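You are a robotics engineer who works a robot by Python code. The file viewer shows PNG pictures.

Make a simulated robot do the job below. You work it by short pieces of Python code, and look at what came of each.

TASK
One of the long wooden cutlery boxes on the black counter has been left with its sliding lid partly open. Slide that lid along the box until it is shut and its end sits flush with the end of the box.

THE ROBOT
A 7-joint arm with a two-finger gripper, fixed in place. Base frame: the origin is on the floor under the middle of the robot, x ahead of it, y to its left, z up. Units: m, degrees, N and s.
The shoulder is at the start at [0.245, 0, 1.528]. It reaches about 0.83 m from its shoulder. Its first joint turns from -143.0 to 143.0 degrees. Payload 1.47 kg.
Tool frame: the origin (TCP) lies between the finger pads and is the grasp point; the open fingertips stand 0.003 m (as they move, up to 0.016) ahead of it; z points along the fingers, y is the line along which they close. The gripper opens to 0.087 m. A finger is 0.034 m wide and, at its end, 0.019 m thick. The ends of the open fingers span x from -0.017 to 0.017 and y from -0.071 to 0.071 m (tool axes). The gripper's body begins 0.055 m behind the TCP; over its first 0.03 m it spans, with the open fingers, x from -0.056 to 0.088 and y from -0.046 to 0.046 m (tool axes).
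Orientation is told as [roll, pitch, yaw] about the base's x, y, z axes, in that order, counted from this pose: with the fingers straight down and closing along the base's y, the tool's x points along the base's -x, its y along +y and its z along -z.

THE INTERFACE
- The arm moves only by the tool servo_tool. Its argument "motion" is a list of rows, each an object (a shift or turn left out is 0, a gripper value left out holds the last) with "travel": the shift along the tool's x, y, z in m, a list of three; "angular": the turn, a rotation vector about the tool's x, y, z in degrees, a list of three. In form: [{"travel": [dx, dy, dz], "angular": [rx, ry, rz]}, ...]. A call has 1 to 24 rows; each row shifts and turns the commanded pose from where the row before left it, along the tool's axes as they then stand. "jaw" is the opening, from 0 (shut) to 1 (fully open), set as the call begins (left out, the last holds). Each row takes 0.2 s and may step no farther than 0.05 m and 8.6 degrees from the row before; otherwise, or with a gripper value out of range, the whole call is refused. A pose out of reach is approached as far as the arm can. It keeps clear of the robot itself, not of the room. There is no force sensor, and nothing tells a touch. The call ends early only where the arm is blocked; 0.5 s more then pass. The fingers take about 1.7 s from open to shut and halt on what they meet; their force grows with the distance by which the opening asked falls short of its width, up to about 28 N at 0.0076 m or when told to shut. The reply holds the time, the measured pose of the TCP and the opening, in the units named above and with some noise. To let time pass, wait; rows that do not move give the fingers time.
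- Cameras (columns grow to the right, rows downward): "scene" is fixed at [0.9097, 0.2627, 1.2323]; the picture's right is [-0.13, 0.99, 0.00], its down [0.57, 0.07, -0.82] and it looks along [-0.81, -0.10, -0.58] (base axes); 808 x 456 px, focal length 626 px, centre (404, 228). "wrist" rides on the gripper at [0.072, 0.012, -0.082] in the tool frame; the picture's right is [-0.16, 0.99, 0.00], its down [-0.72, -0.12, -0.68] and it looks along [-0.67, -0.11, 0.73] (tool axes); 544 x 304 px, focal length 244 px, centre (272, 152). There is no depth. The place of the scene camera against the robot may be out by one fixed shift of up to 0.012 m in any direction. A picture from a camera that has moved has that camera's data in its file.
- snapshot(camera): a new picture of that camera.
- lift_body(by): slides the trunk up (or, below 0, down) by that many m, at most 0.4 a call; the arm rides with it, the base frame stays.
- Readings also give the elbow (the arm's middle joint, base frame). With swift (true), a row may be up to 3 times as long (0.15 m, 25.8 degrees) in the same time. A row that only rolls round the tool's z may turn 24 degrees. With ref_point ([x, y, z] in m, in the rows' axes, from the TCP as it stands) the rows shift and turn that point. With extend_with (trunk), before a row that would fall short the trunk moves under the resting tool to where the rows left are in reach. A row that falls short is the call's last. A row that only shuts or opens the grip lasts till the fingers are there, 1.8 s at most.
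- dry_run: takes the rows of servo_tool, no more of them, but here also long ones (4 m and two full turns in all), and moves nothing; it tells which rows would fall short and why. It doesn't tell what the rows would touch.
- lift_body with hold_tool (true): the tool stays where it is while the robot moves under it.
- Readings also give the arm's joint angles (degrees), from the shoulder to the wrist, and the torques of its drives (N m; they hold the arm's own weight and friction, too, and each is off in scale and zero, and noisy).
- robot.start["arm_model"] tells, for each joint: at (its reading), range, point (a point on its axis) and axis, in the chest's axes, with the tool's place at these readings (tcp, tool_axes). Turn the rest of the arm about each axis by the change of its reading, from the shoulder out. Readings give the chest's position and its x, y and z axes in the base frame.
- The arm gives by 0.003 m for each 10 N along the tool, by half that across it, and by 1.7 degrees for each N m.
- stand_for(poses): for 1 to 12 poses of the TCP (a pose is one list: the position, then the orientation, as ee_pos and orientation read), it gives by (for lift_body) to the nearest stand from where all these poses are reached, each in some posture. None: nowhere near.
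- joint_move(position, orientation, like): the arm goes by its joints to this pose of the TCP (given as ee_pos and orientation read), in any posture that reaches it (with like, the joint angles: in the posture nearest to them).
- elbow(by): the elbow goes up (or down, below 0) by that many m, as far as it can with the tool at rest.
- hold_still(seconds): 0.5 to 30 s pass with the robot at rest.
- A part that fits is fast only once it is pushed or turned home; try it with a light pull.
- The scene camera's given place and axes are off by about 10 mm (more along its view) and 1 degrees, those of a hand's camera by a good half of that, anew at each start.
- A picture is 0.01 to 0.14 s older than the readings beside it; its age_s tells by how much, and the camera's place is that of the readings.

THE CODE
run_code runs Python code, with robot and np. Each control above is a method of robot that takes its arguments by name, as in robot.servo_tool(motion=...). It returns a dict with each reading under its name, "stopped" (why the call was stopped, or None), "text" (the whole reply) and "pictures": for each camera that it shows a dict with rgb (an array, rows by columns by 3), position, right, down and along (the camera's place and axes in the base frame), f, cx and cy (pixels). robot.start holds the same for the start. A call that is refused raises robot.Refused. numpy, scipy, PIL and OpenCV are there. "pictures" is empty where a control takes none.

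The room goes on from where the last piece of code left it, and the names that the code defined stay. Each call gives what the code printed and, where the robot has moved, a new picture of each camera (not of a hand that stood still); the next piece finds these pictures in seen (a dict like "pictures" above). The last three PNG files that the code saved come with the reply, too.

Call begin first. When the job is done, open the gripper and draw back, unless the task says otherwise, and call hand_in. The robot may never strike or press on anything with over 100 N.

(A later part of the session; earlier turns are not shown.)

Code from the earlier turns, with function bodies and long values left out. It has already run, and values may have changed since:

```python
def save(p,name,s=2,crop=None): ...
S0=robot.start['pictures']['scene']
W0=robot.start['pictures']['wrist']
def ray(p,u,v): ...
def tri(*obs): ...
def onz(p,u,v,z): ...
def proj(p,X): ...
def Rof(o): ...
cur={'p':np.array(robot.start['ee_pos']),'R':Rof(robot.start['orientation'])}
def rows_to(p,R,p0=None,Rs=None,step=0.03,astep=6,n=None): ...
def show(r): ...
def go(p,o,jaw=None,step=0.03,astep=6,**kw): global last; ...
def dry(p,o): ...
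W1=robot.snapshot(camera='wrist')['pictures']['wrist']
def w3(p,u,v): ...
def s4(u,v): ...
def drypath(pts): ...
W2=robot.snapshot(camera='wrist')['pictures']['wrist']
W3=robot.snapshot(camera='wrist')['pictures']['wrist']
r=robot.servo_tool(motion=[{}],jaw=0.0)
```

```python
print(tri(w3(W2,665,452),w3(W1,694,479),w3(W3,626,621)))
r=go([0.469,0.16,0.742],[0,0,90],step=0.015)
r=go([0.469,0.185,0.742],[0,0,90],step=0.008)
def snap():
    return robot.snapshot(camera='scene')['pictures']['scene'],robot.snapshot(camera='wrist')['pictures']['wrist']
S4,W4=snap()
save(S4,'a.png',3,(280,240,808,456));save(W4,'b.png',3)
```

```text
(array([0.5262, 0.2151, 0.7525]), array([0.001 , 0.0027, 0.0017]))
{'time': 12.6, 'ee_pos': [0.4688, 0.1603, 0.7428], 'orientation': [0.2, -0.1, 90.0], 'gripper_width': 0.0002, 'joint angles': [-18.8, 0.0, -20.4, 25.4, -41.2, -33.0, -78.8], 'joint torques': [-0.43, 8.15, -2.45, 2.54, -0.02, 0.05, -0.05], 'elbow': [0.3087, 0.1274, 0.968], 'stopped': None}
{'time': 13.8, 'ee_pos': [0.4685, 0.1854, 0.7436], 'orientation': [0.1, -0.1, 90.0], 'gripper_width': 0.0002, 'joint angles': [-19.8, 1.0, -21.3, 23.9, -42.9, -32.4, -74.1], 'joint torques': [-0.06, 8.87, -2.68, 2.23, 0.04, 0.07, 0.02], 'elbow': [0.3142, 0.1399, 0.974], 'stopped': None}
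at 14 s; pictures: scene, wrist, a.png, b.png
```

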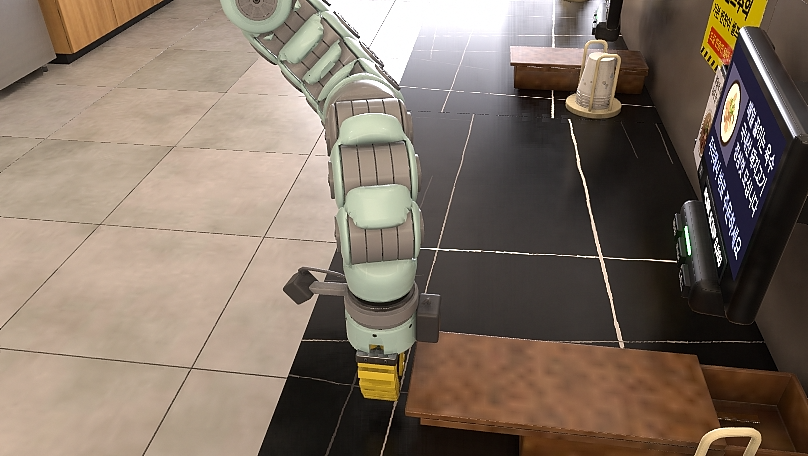

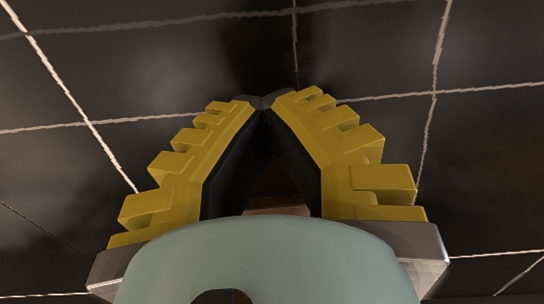

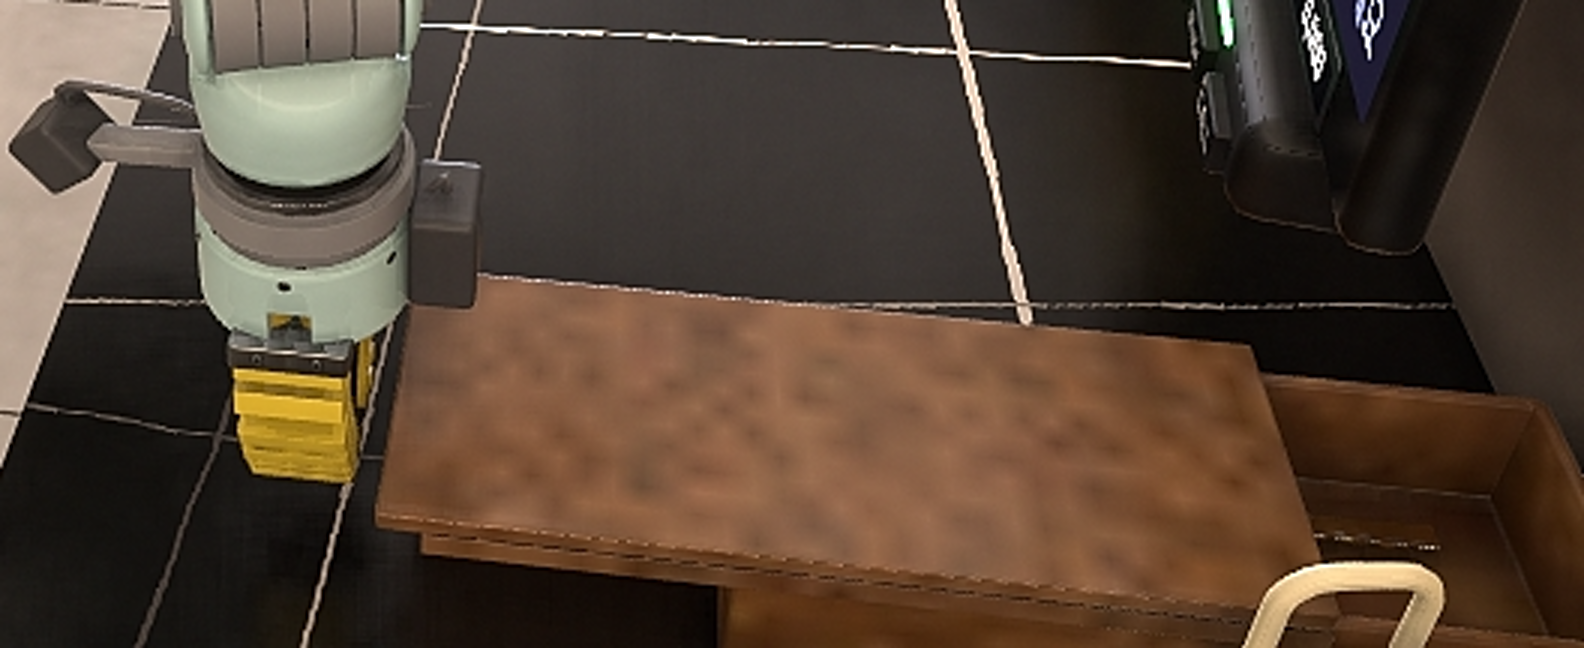

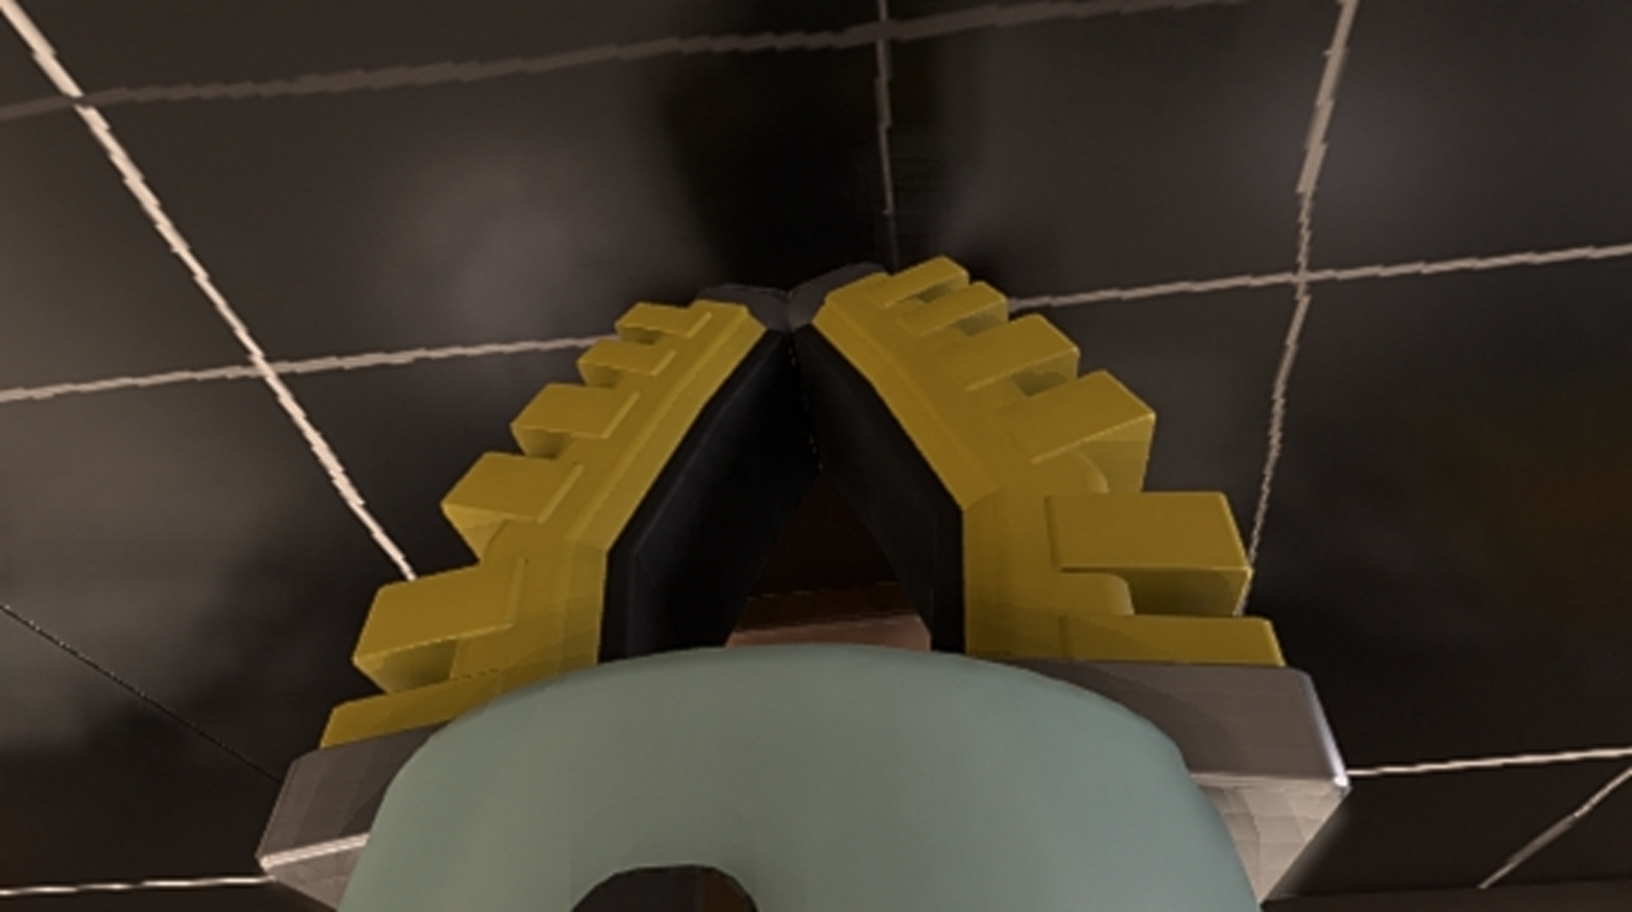

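```python
r=go([0.469,0.222,0.742],[0,0,90],step=0.003)
S5,W5=snap()
def cmp(*Ss,crop=(380,310,808,456),s=3.5,name='a.png',g=0.75):
    ims=[S['rgb'][crop[1]:crop[3],crop[0]:crop[2]] for S in Ss]
    im=np.vstack(ims).astype(float)/255
    save((im**g*255).astype(np.uint8),name,s)
cmp(S0,S5)
```

```text
{'time': 16.9, 'ee_pos': [0.4685, 0.2219, 0.7435], 'orientation': [0.1, -0.2, 90.0], 'gripper_width': 0.0002, 'joint angles': [-19.8, 2.8, -22.4, 21.1, -44.2, -31.4, -66.3], 'joint torques': [0.18, 9.26, -2.94, 2.64, 0.06, 0.08, 0.04], 'elbow': [0.3201, 0.1575, 0.977], 'stopped': None}
at 17 s; pictures: scene, wrist, a.png
```

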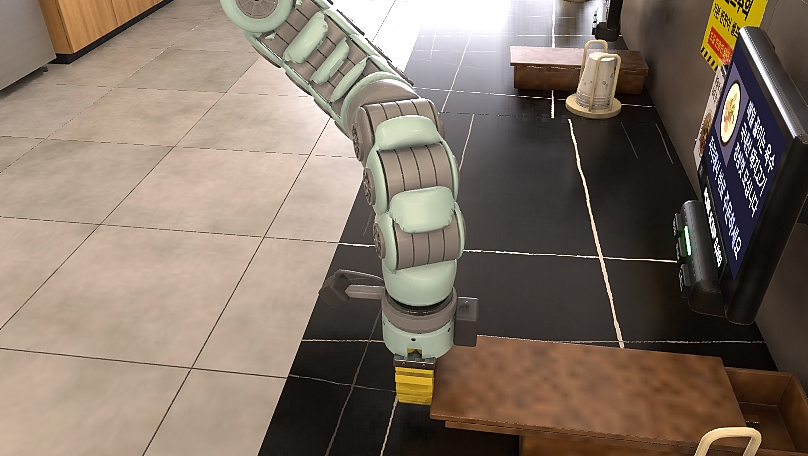

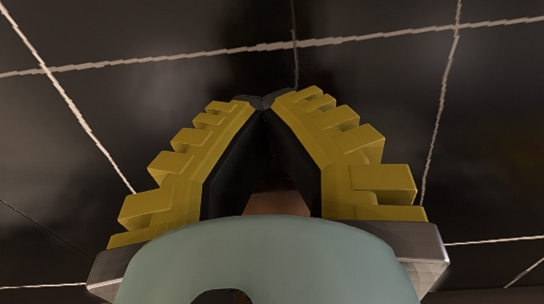

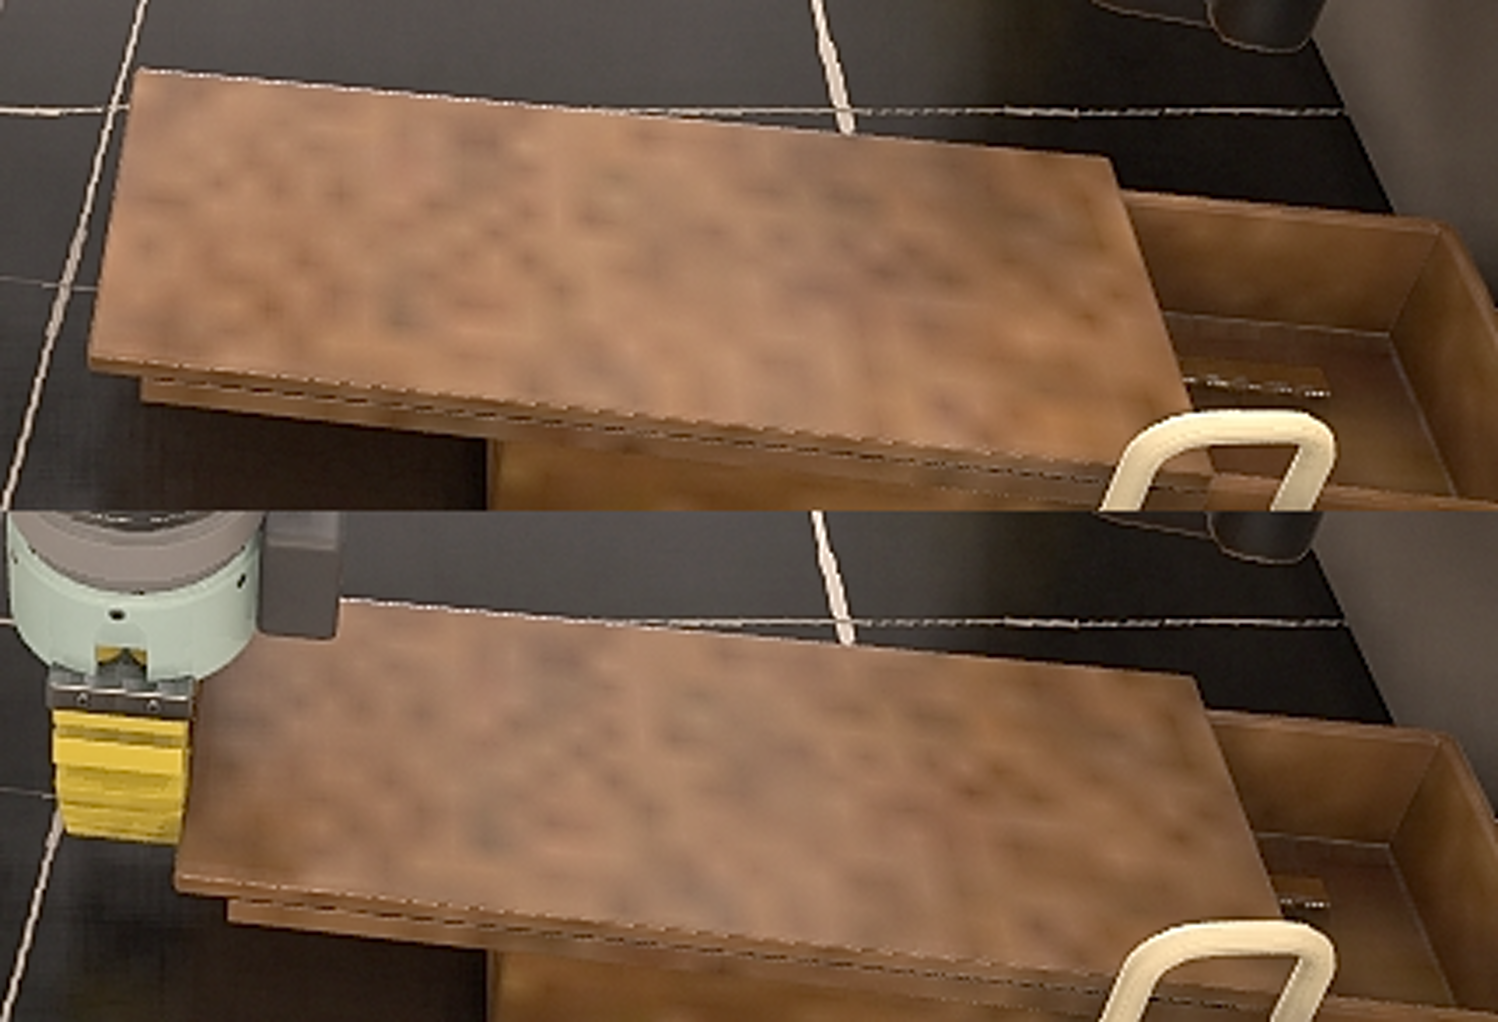

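```python
r=go([0.469,0.279,0.742],[0,0,90],step=0.003)
S6,W6=snap()
cmp(S0,S6)
cmp(S0,S6,crop=(470,395,570,456),s=8,name='b.png')
cmp(S0,S6,crop=(708,345,808,456),s=5,name='c.png')
```

```text
{'time': 21.2, 'ee_pos': [0.4706, 0.2795, 0.7437], 'orientation': [0.1, -0.1, 90.0], 'gripper_width': 0.0002, 'joint angles': [-17.7, 6.7, -23.4, 15.0, -43.2, -29.5, -50.8], 'joint torques': [-0.1, 9.48, -4.38, 2.41, 0.0, -0.04, -0.04], 'elbow': [0.3464, 0.1798, 0.994], 'stopped': None}
at 21 s; pictures: scene, wrist, a.png, b.png, c.png
```

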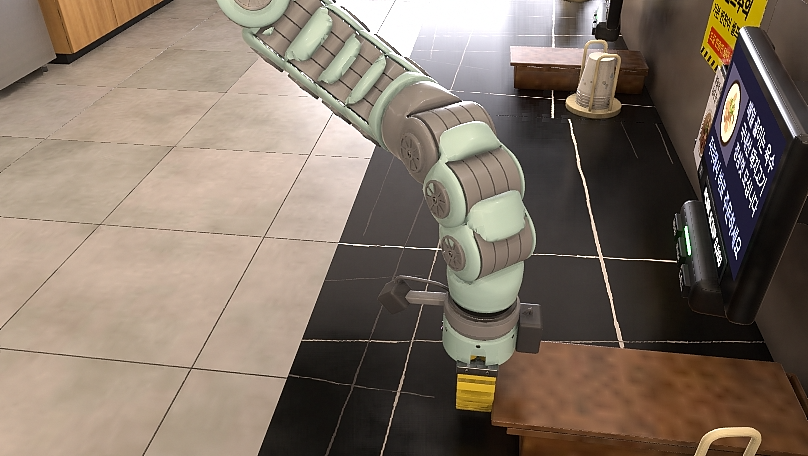

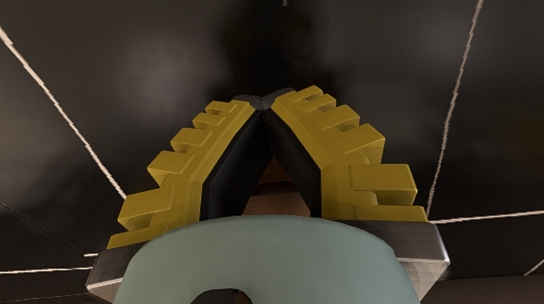

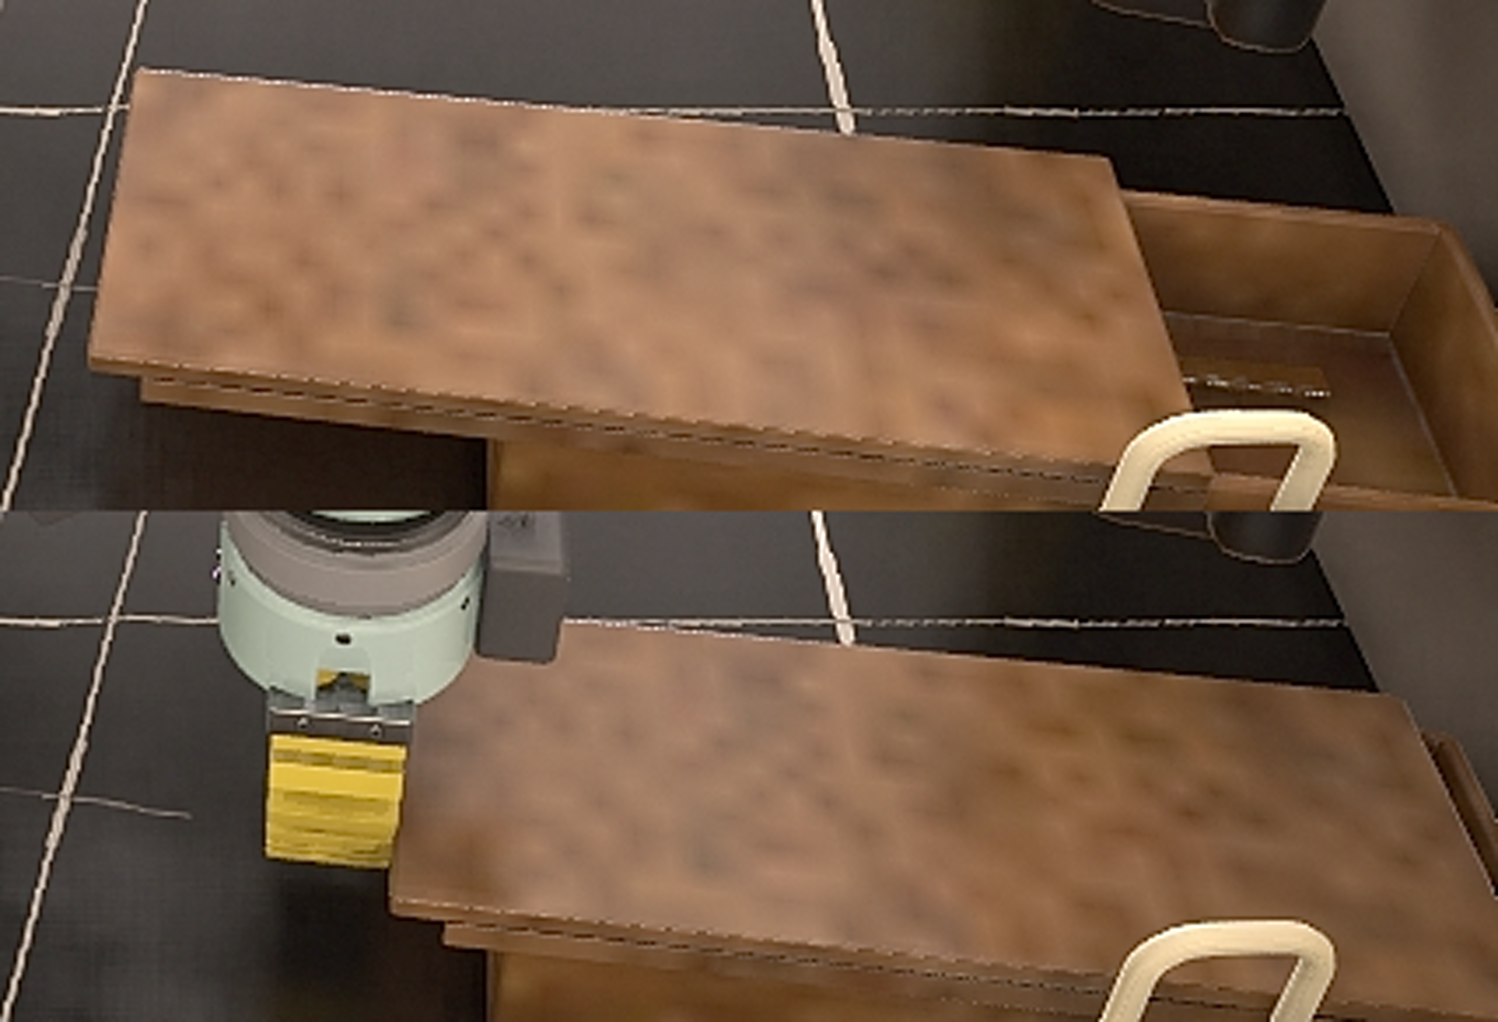

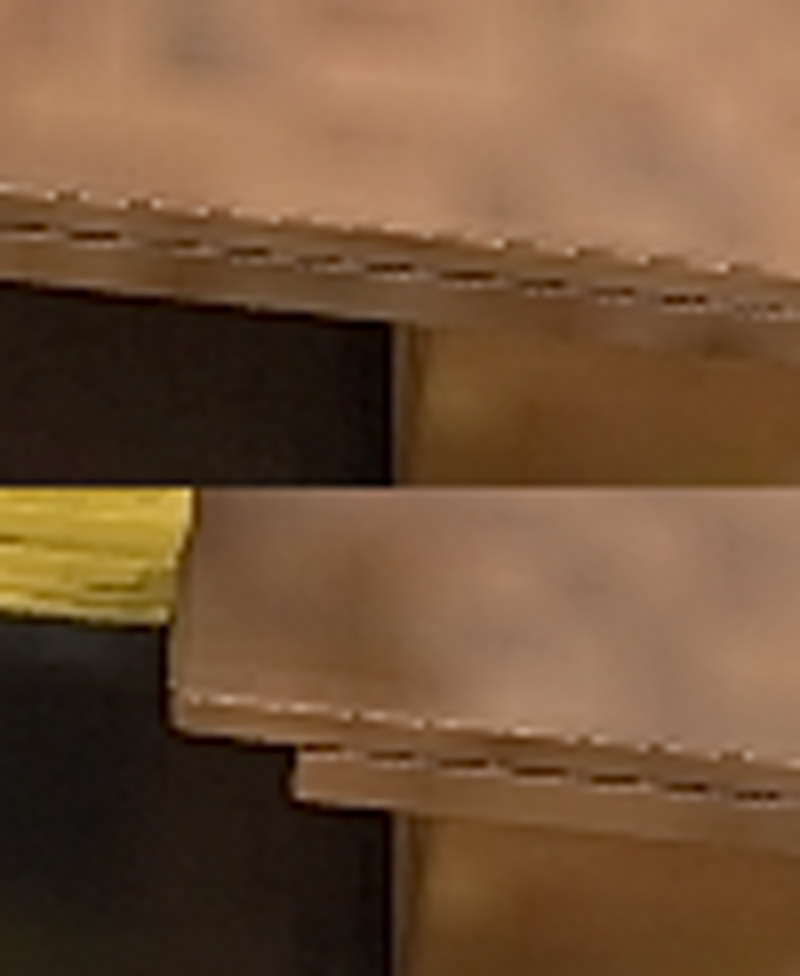

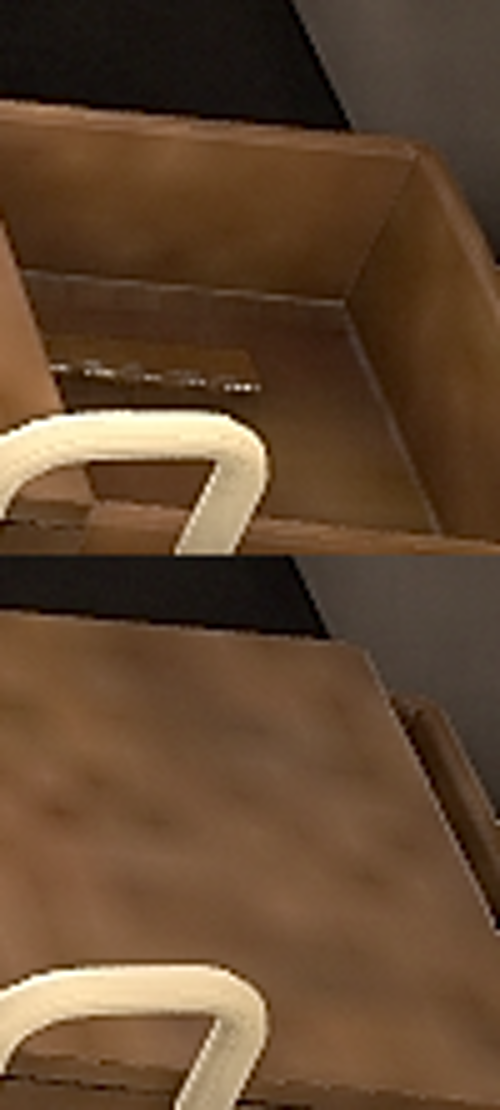

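```python
def c5(u,v): return (S0,708+(u+.5)/5-.5,345+(v+.5)/5-.5)
print('lid far edge',onz(*c5(365,93),0.7465),onz(*c5(497,375),0.7465))
for z in (0.7385,0.735): print('box far edge',z,onz(*c5(440,155),z),onz(*c5(498,265),z), 'side',onz(*c5(100,108),z),onz(*c5(200,510),z))
def b8(u,v): return (S0,470+(u+.5)/8-.5,395+(v+.5)/8-.5)
def onx(p,u,v,x):
    o,d=ray(p,u,v);return (o+d*(x-o[0])/d[0]).round(4)
print('lid near corner',onz(*b8(170,693-488),0.7465),'plate bottom',onx(*b8(172,730-488),0.528),'skirt',onx(*b8(293,800-488),0.528),'box',onx(*b8(392,400),0.523))
fr=np.mean([robot.snapshot(camera='scene')['pictures']['scene']['rgb'].astype(float) for i in range(6)],0)
im=((fr/255)**0.6*255).astype(np.uint8)
save(im,'a.png',20,(502,38,552,96));save(im,'b.png',20,(610,42,660,100))
```

```text
lid far edge [0.4189 0.5893 0.7465] [0.4896 0.5888 0.7465]
box far edge 0.7385 [0.4266 0.6039 0.7385] [0.4549 0.6046 0.7385] side [0.4223 0.5386 0.7385] [0.5212 0.5287 0.7385]
box far edge 0.735 [0.4232 0.6063 0.735 ] [0.4517 0.6071 0.735 ] side [0.4189 0.5406 0.735 ] [0.5184 0.5306 0.735 ]
lid near corner [0.5284 0.2952 0.7465] plate bottom [0.528  0.296  0.7393] skirt [0.528  0.3111 0.7288] box [0.523  0.325  0.7074]
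at 21 s; pictures: a.png, b.png
```

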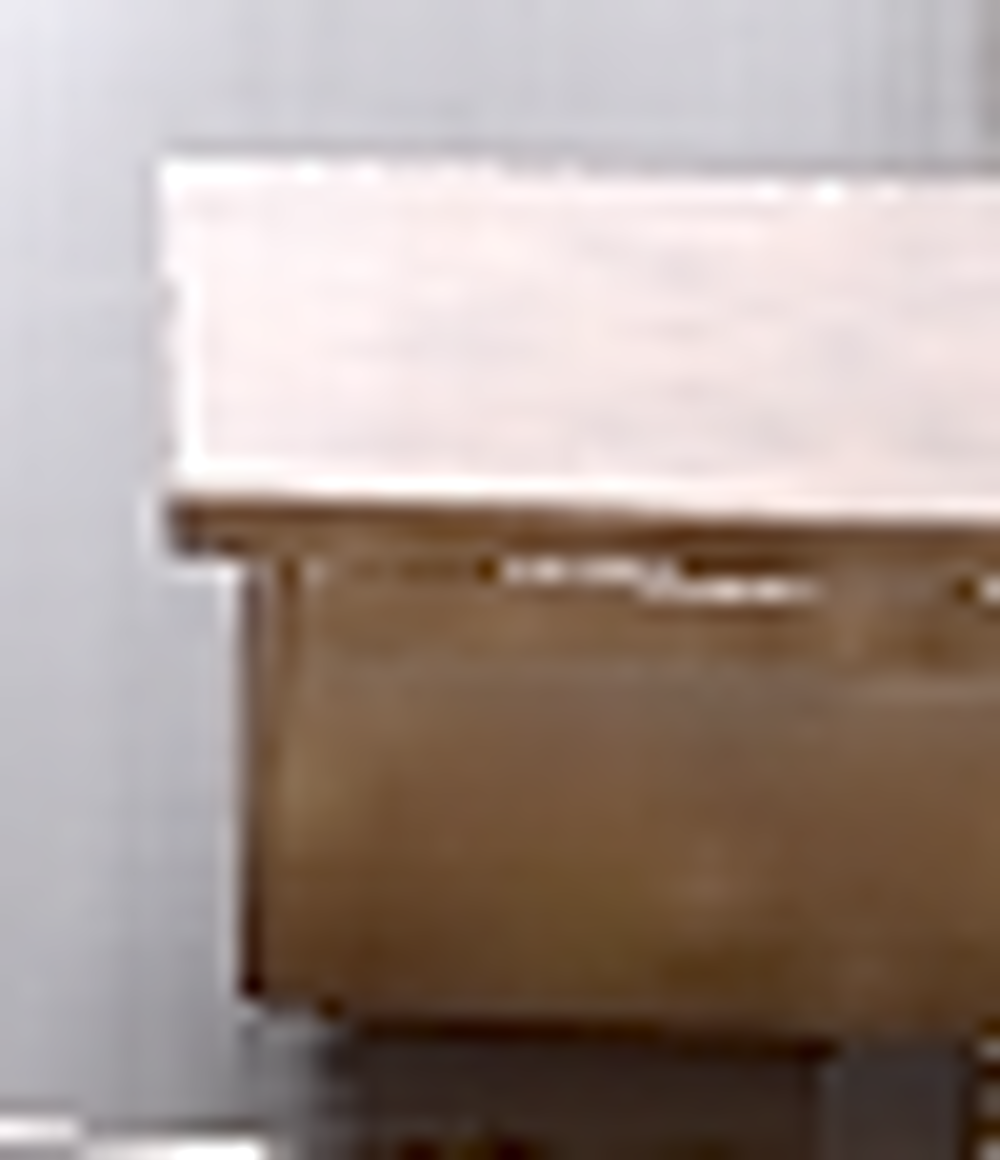

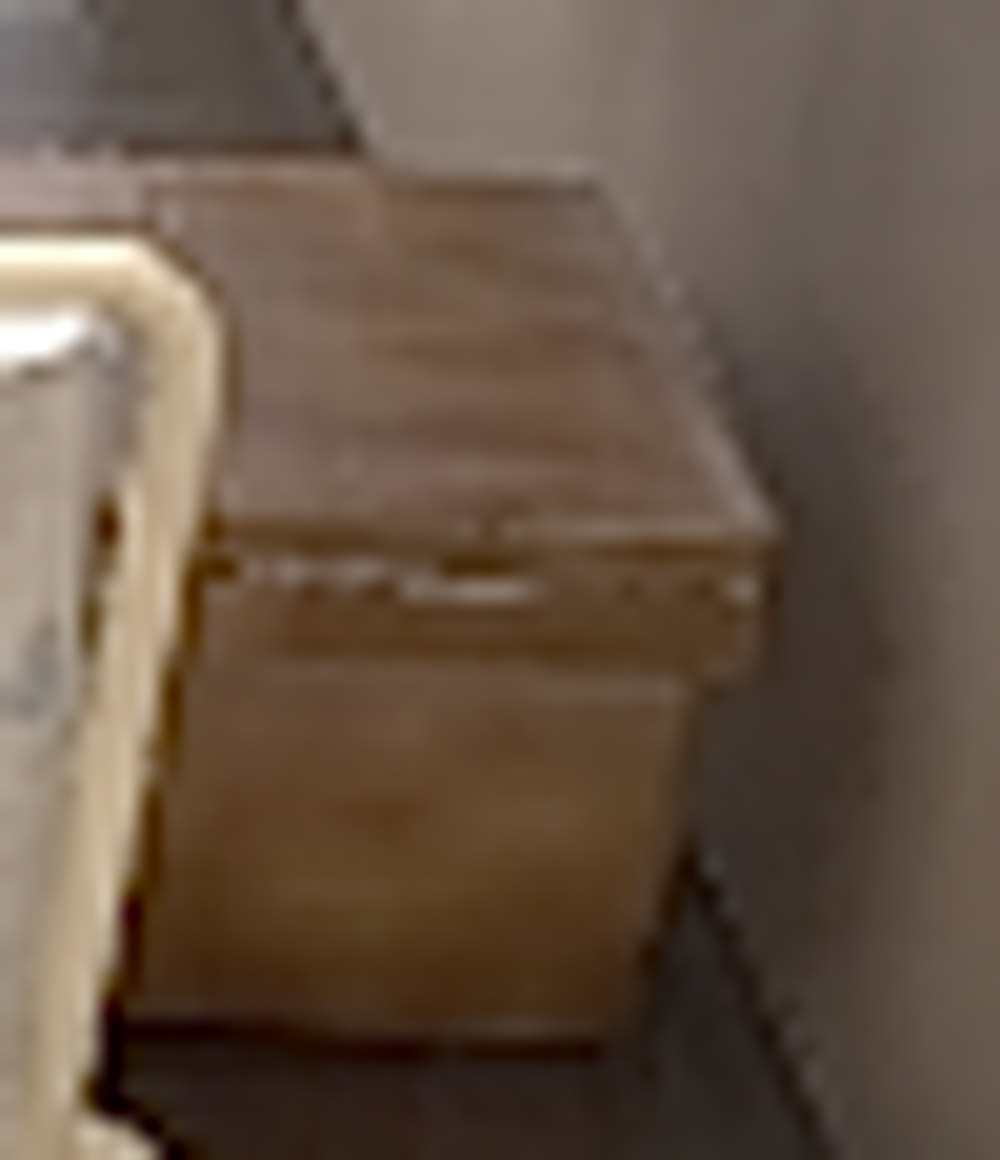

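```python
def a20(u,v,x0,y0): return (S0,x0+(u+.5)/20-.5,y0+(v+.5)/20-.5)
A=onz(*a20(167,490,502,38),0.7465);B=onz(*a20(775,530,610,42),0.7465);print('far lid',A,B,B-A)
print('far box ends',onx(*a20(242,600,502,38),A[0]-0.005),onx(*a20(242,950,502,38),A[0]-0.005),onx(*a20(695,700,610,42),B[0]-0.005),onx(*a20(635,1000,610,42),B[0]-0.005))
def edge(S,rows,c0,c1,sign=1):
    g=S['rgb'][rows[0]:rows[1],c0:c1,0].astype(float).mean(0);d=np.diff(g)*sign;i=int(np.argmax(d))
    lo=max(i-1,0);w=np.clip(d[lo:i+2],0,None);return c0+0.5+(w*np.arange(lo,lo+len(w))).sum()/w.sum()
def meas(S):
    b=edge(S,(442,454),510,528); l=edge(S,(417,424),480,525)
    # far lid edge
    f=edge(S,(368,370),770,808,-1)
    print('box edge px %.2f lid edge px %.2f'%(b,l),'y: box',onx(S0,b,447.5,0.523)[1],'lid',onz(S0,l,420,0.7465)[1])
meas(S6)
hist=[S6]
for y in (0.289,0.294,0.297):
    r=go([0.469,y,0.742],[0,0,90],step=0.002)
    S,W=snap();meas(S);hist.append(S)
cmp(*hist,crop=(470,405,570,456),s=6,name='b.png')
cmp(*hist,crop=(738,350,808,410),s=5,name='c.png')
```

```text
far lid [-0.4071  0.3203  0.7465] [-0.4094  0.6075  0.7465] [-0.0023  0.2872  0.    ]
far box ends [-0.4121  0.3297  0.7329] [-0.4121  0.3337  0.6932] [-0.4144  0.6047  0.7258] [-0.4144  0.6057  0.692 ]
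box edge px 518.61 lid edge px 490.83 y: box 0.3256 lid 0.2952
{'time': 22.5, 'ee_pos': [0.4683, 0.2905, 0.7435], 'orientation': [0.1, -0.2, 90.0], 'gripper_width': 0.0002, 'joint angles': [-17.3, 7.5, -23.5, 13.8, -42.4, -29.1, -47.9], 'joint torques': [0.07, 9.59, -4.36, 2.48, -0.04, -0.04, -0.04], 'elbow': [0.3521, 0.1834, 0.9972], 'stopped': None}
box edge px 518.61 lid edge px 501.80 y: box 0.3256 lid 0.3054
{'time': 23.3, 'ee_pos': [0.4704, 0.2947, 0.744], 'orientation': [0.1, -0.1, 90.0], 'gripper_width': 0.0002, 'joint angles': [-17.1, 8.1, -23.5, 13.0, -41.8, -28.8, -46.0], 'joint torques': [-0.01, 9.5, -4.47, 2.52, -0.03, -0.05, -0.04], 'elbow': [0.3584, 0.1843, 0.9992], 'stopped': None}
box edge px 518.64 lid edge px 507.50 y: box 0.3256 lid 0.3106
{'time': 24.2, 'ee_pos': [0.4698, 0.2978, 0.7428], 'orientation': [0.0, -0.2, 90.0], 'gripper_width': 0.0002, 'joint angles': [-17.0, 8.4, -23.5, 12.5, -41.5, -28.6, -44.9], 'joint torques': [-0.29, 10.12, -4.57, 2.46, 0.02, 0.06, -0.01], 'elbow': [0.3627, 0.1871, 1.0015], 'stopped': None}
box edge px 518.61 lid edge px 510.80 y: box 0.3256 lid 0.3137
at 24 s; pictures: scene, wrist, b.png, c.png
```

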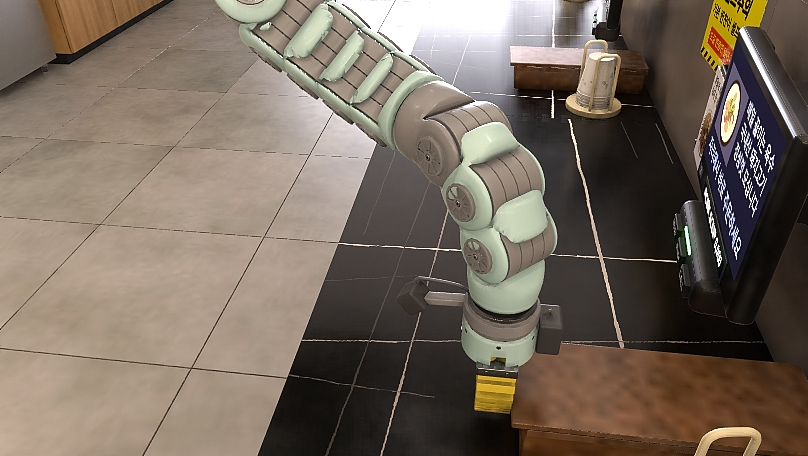

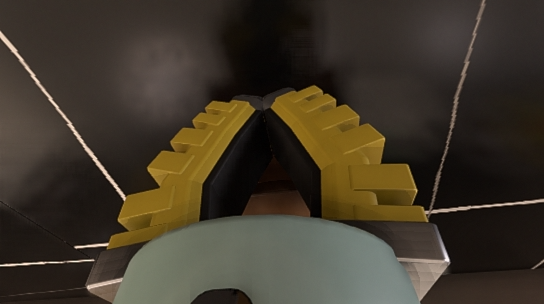

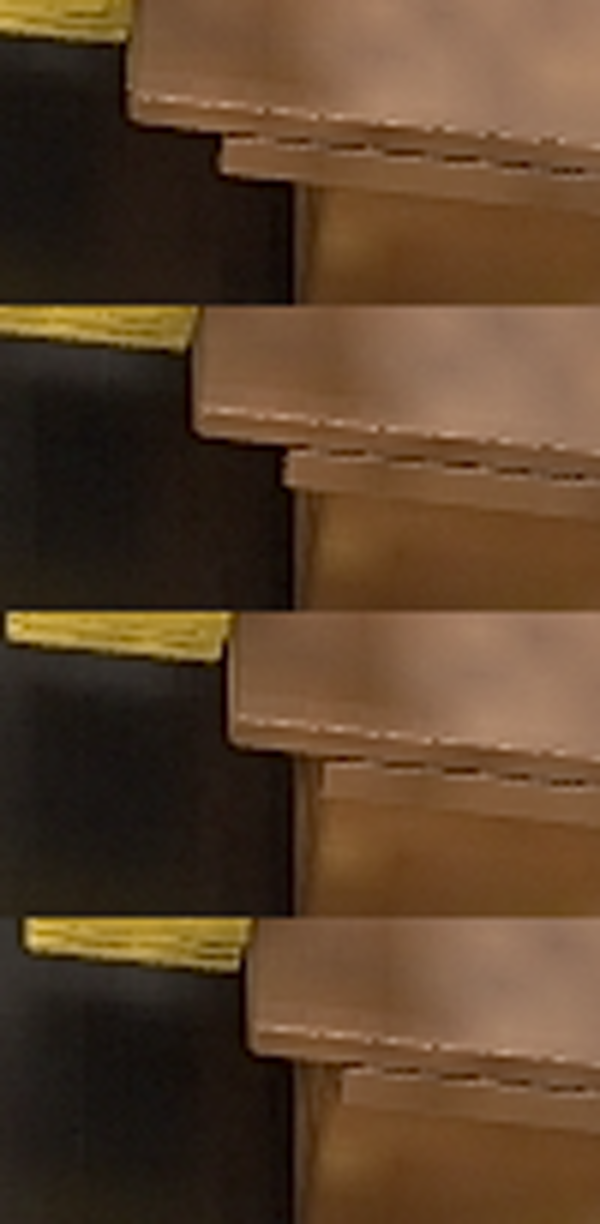

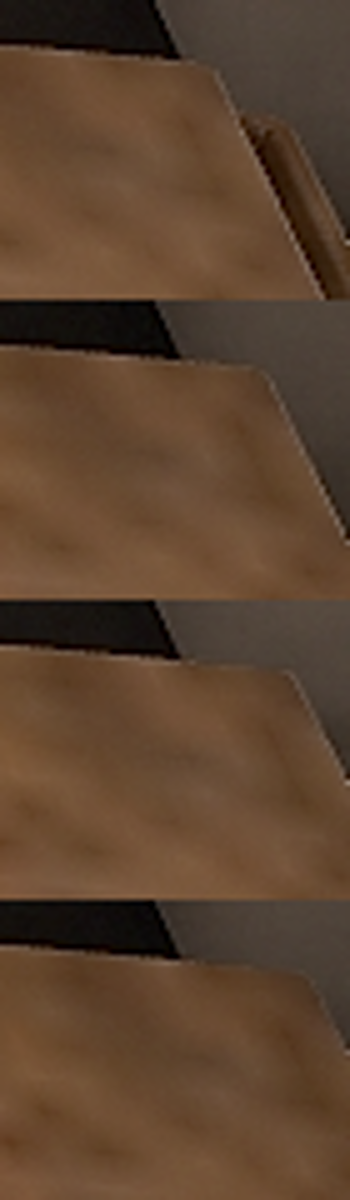

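```python
def meas(S):
    b=edge(S,(442,454),516,528); l=edge(S,(417,424),500,518)
    f=edge(S,(372,374),790,808,-1)
    print('box edge px %.2f lid edge px %.2f far %.2f'%(b,l,f),'y: box',onz(S0,b,447.5,0.6845)[1],'lid',onz(S0,l,420,0.7465)[1],'lid far',onz(S0,f,372.5,0.7465)[1])
meas(hist[-1])
for y in (0.298,0.299):
    r=go([0.469,y,0.742],[0,0,90],step=0.001)
    robot.hold_still(seconds=0.5)
    S,W=snap();meas(S);hist.append(S)
cmp(*hist[-3:],crop=(490,410,550,456),s=9,name='b.png')
```

```text
box edge px 518.61 lid edge px 510.80 far 803.69 y: box 0.3277 lid 0.3137 lid far 0.608
{'time': 24.8, 'ee_pos': [0.4698, 0.2978, 0.7427], 'orientation': [0.0, -0.1, 90.0], 'gripper_width': 0.0002, 'joint angles': [-16.9, 8.5, -23.5, 12.4, -41.4, -28.6, -44.7], 'joint torques': [-0.18, 11.12, -5.34, 3.79, 0.32, 0.96, 0.02], 'elbow': [0.3587, 0.1878, 0.9981], 'stopped': None}
box edge px 518.65 lid edge px 510.52 far 802.80 y: box 0.3278 lid 0.3134 lid far 0.6071
{'time': 26.0, 'ee_pos': [0.4696, 0.2998, 0.7436], 'orientation': [0.0, -0.2, 90.0], 'gripper_width': 0.0002, 'joint angles': [-16.9, 8.6, -23.5, 12.2, -41.2, -28.5, -44.4], 'joint torques': [-0.22, 10.38, -5.49, 2.75, 0.48, 0.99, 0.02], 'elbow': [0.3596, 0.1879, 0.998], 'stopped': None}
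box edge px 520.05 lid edge px 512.41 far 805.48 y: box 0.3292 lid 0.3152 lid far 0.6098
at 27 s; pictures: scene, wrist, b.png
```

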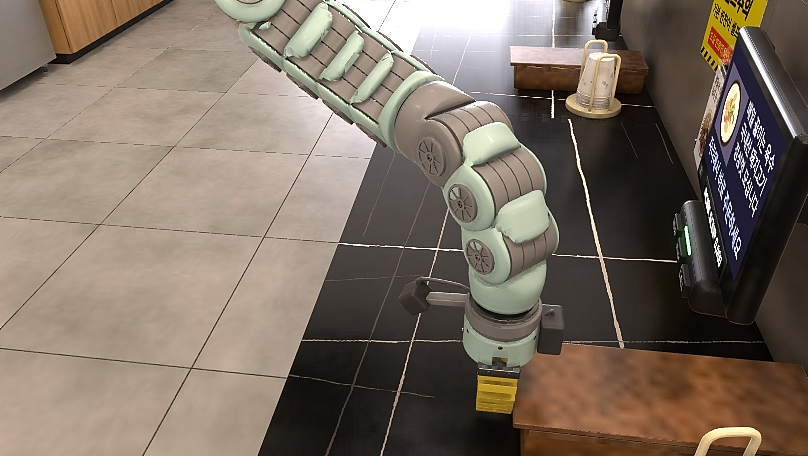

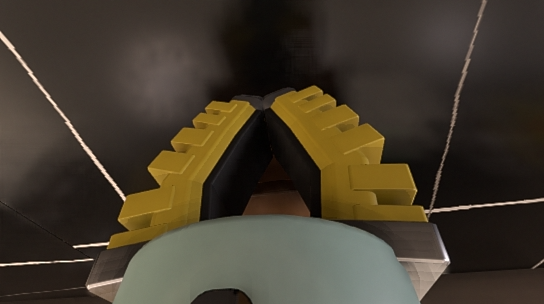

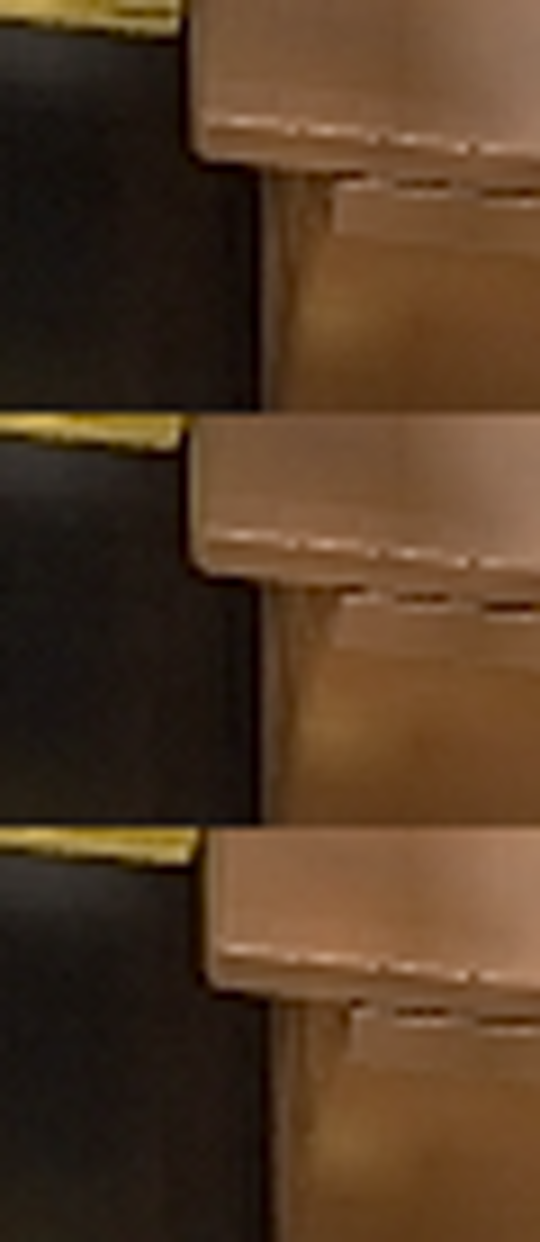

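```python
r=go([0.469,0.27,0.742],[0,0,90],step=0.005)
S,W=snap();meas(S)
drypath([([0.469,0.26,0.82],[0,0,90]),([0.38,0.33,0.82],[0,0,0])])
r=go([0.469,0.26,0.82],[0,0,90],step=0.02)
r=robot.servo_tool(motion=[{}],jaw=1.0)
drypath([([0.36,0.36,0.82],[0,0,0])])
S,W=snap();meas(S)
cmp(S0,S)
```

```text
{'time': 28.1, 'ee_pos': [0.468, 0.2697, 0.7436], 'orientation': [0.1, -0.2, 90.1], 'gripper_width': 0.0002, 'joint angles': [-18.5, 5.9, -23.3, 16.3, -43.6, -29.9, -53.8], 'joint torques': [0.01, 10.66, -4.0, 2.97, -0.05, 0.07, 0.04], 'elbow': [0.3393, 0.1747, 0.9911], 'stopped': None}
box edge px 520.06 lid edge px 512.42 far 805.50 y: box 0.3292 lid 0.3152 lid far 0.6098
4 every row is in reach
{'time': 29.3, 'ee_pos': [0.4688, 0.2612, 0.8218], 'orientation': [0.0, -0.2, 90.0], 'gripper_width': 0.0002, 'joint angles': [-26.8, 5.6, -27.5, 23.0, -55.3, -35.9, -64.9], 'joint torques': [0.17, 11.14, -3.0, 2.46, 0.07, 0.07, 0.04], 'elbow': [0.3225, 0.1893, 1.0287], 'stopped': None}
3 every row is in reach
box edge px 520.06 lid edge px 512.39 far 805.50 y: box 0.3292 lid 0.3152 lid far 0.6098
at 30 s; pictures: scene, wrist, a.png
```

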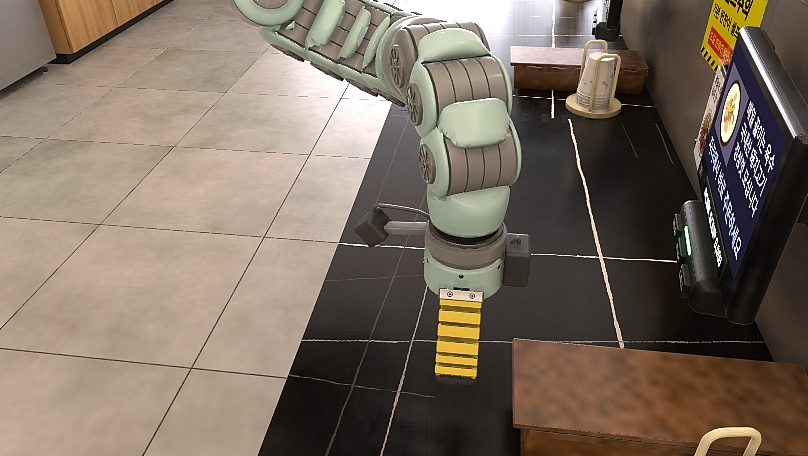

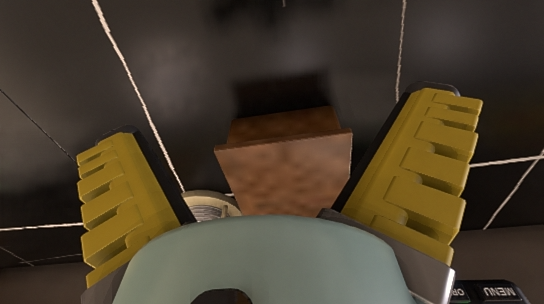

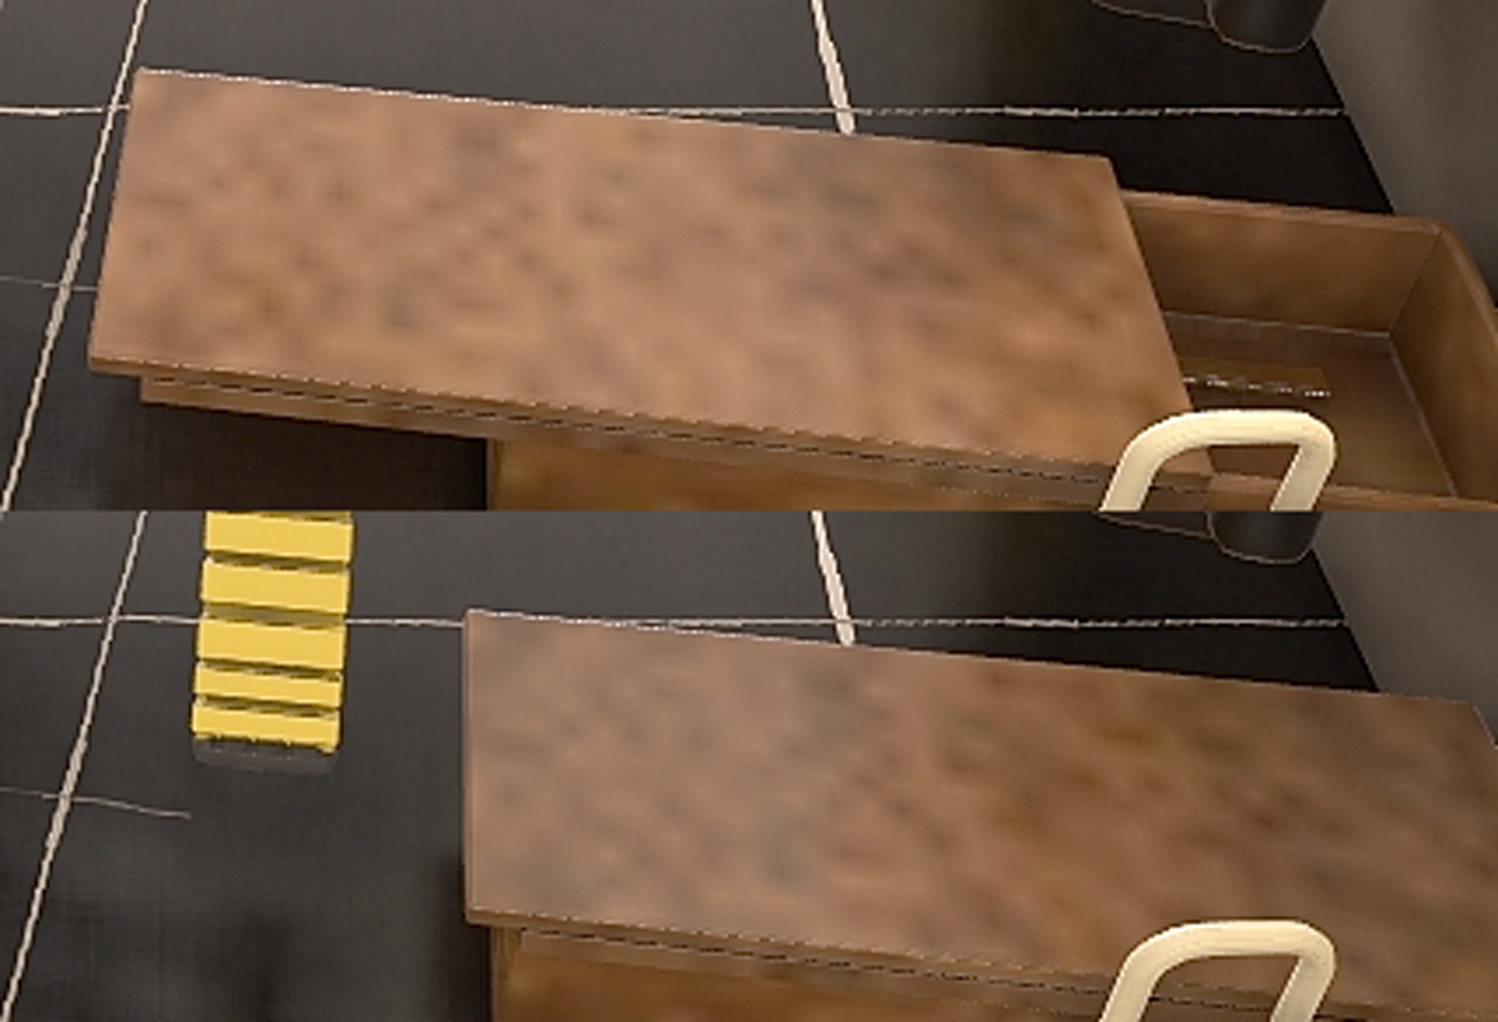

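```python
r=robot.lift_body(by=0.12);cur['p']=cur['p']+np.array([0,0,0.12])
dry([0.39,0.30,0.92],[0,0,0])
r=go([0.39,0.30,0.92],[0,0,0])
S,W=snap();meas(S)
save(((W['rgb']/255)**0.7*255).astype(np.uint8),'a.png',5,(260,0,544,170))
dry([0.42,0.15,0.93],[0,0,0])
r=go([0.42,0.15,0.93],[0,0,0])
S,W=snap();meas(S)
```

```text
every row is in reach
{'time': 35.8, 'ee_pos': [0.3903, 0.302, 0.9226], 'orientation': [0.3, -0.1, -0.3], 'gripper_width': 0.0872, 'joint angles': [-37.3, 4.1, -29.4, 21.9, -58.2, -33.6, 39.7], 'joint torques': [0.1, 10.36, -3.75, 2.11, 0.05, 0.02, -0.03], 'elbow': [0.2636, 0.1988, 1.1418], 'stopped': None}
box edge px 520.07 lid edge px 512.47 far 805.12 y: box 0.3292 lid 0.3153 lid far 0.6095
every row is in reach
{'time': 37.4, 'ee_pos': [0.4186, 0.1517, 0.931], 'orientation': [0.3, 0.0, -0.1], 'gripper_width': 0.0872, 'joint angles': [-40.3, -1.1, -29.9, 33.6, -64.9, -36.0, 0.9], 'joint torques': [0.26, 6.69, -0.8, 1.86, 0.05, 0.09, 0.0], 'elbow': [0.2546, 0.1481, 1.1373], 'stopped': None}
box edge px 520.05 lid edge px 512.52 far 804.56 y: box 0.3292 lid 0.3153 lid far 0.6089
at 37 s; pictures: scene, wrist, a.png
```

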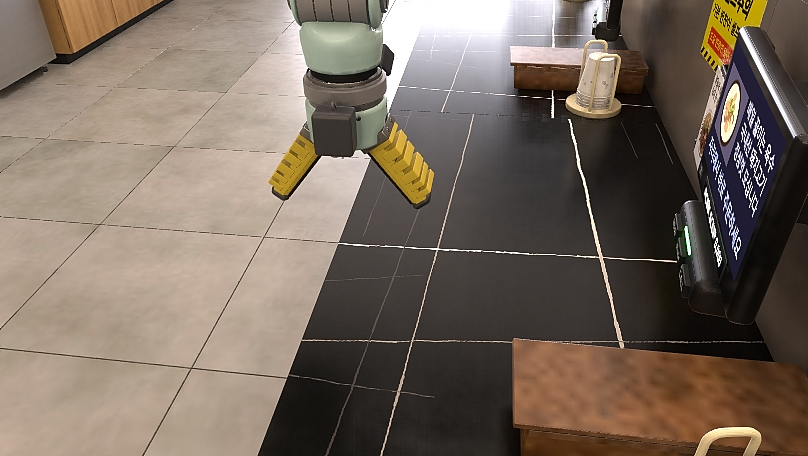

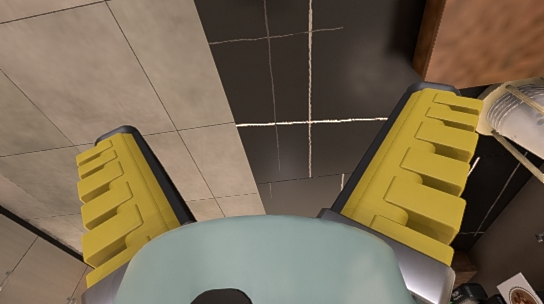

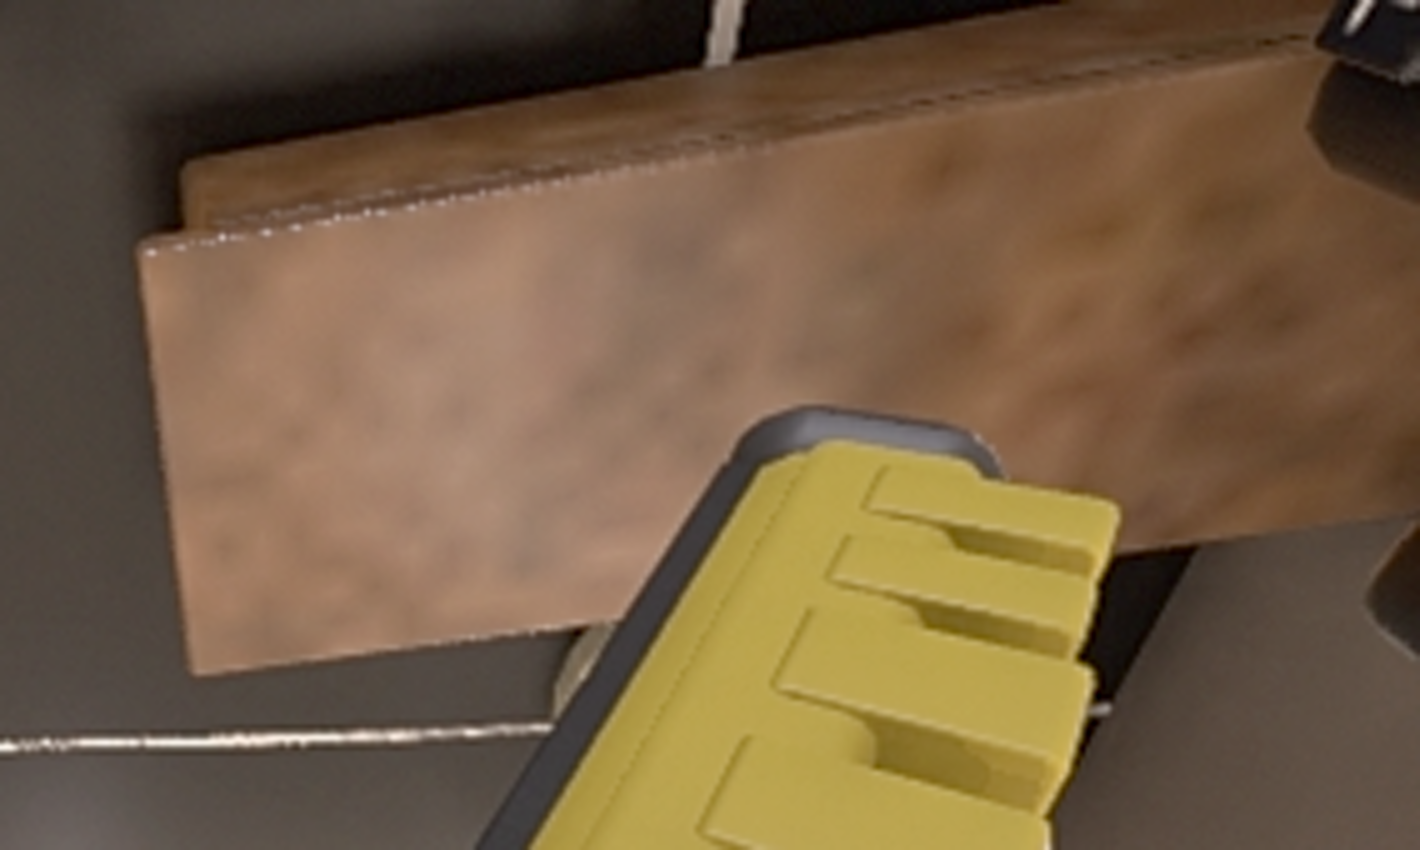

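Request:
hand_in()

```text
Handed in.
```

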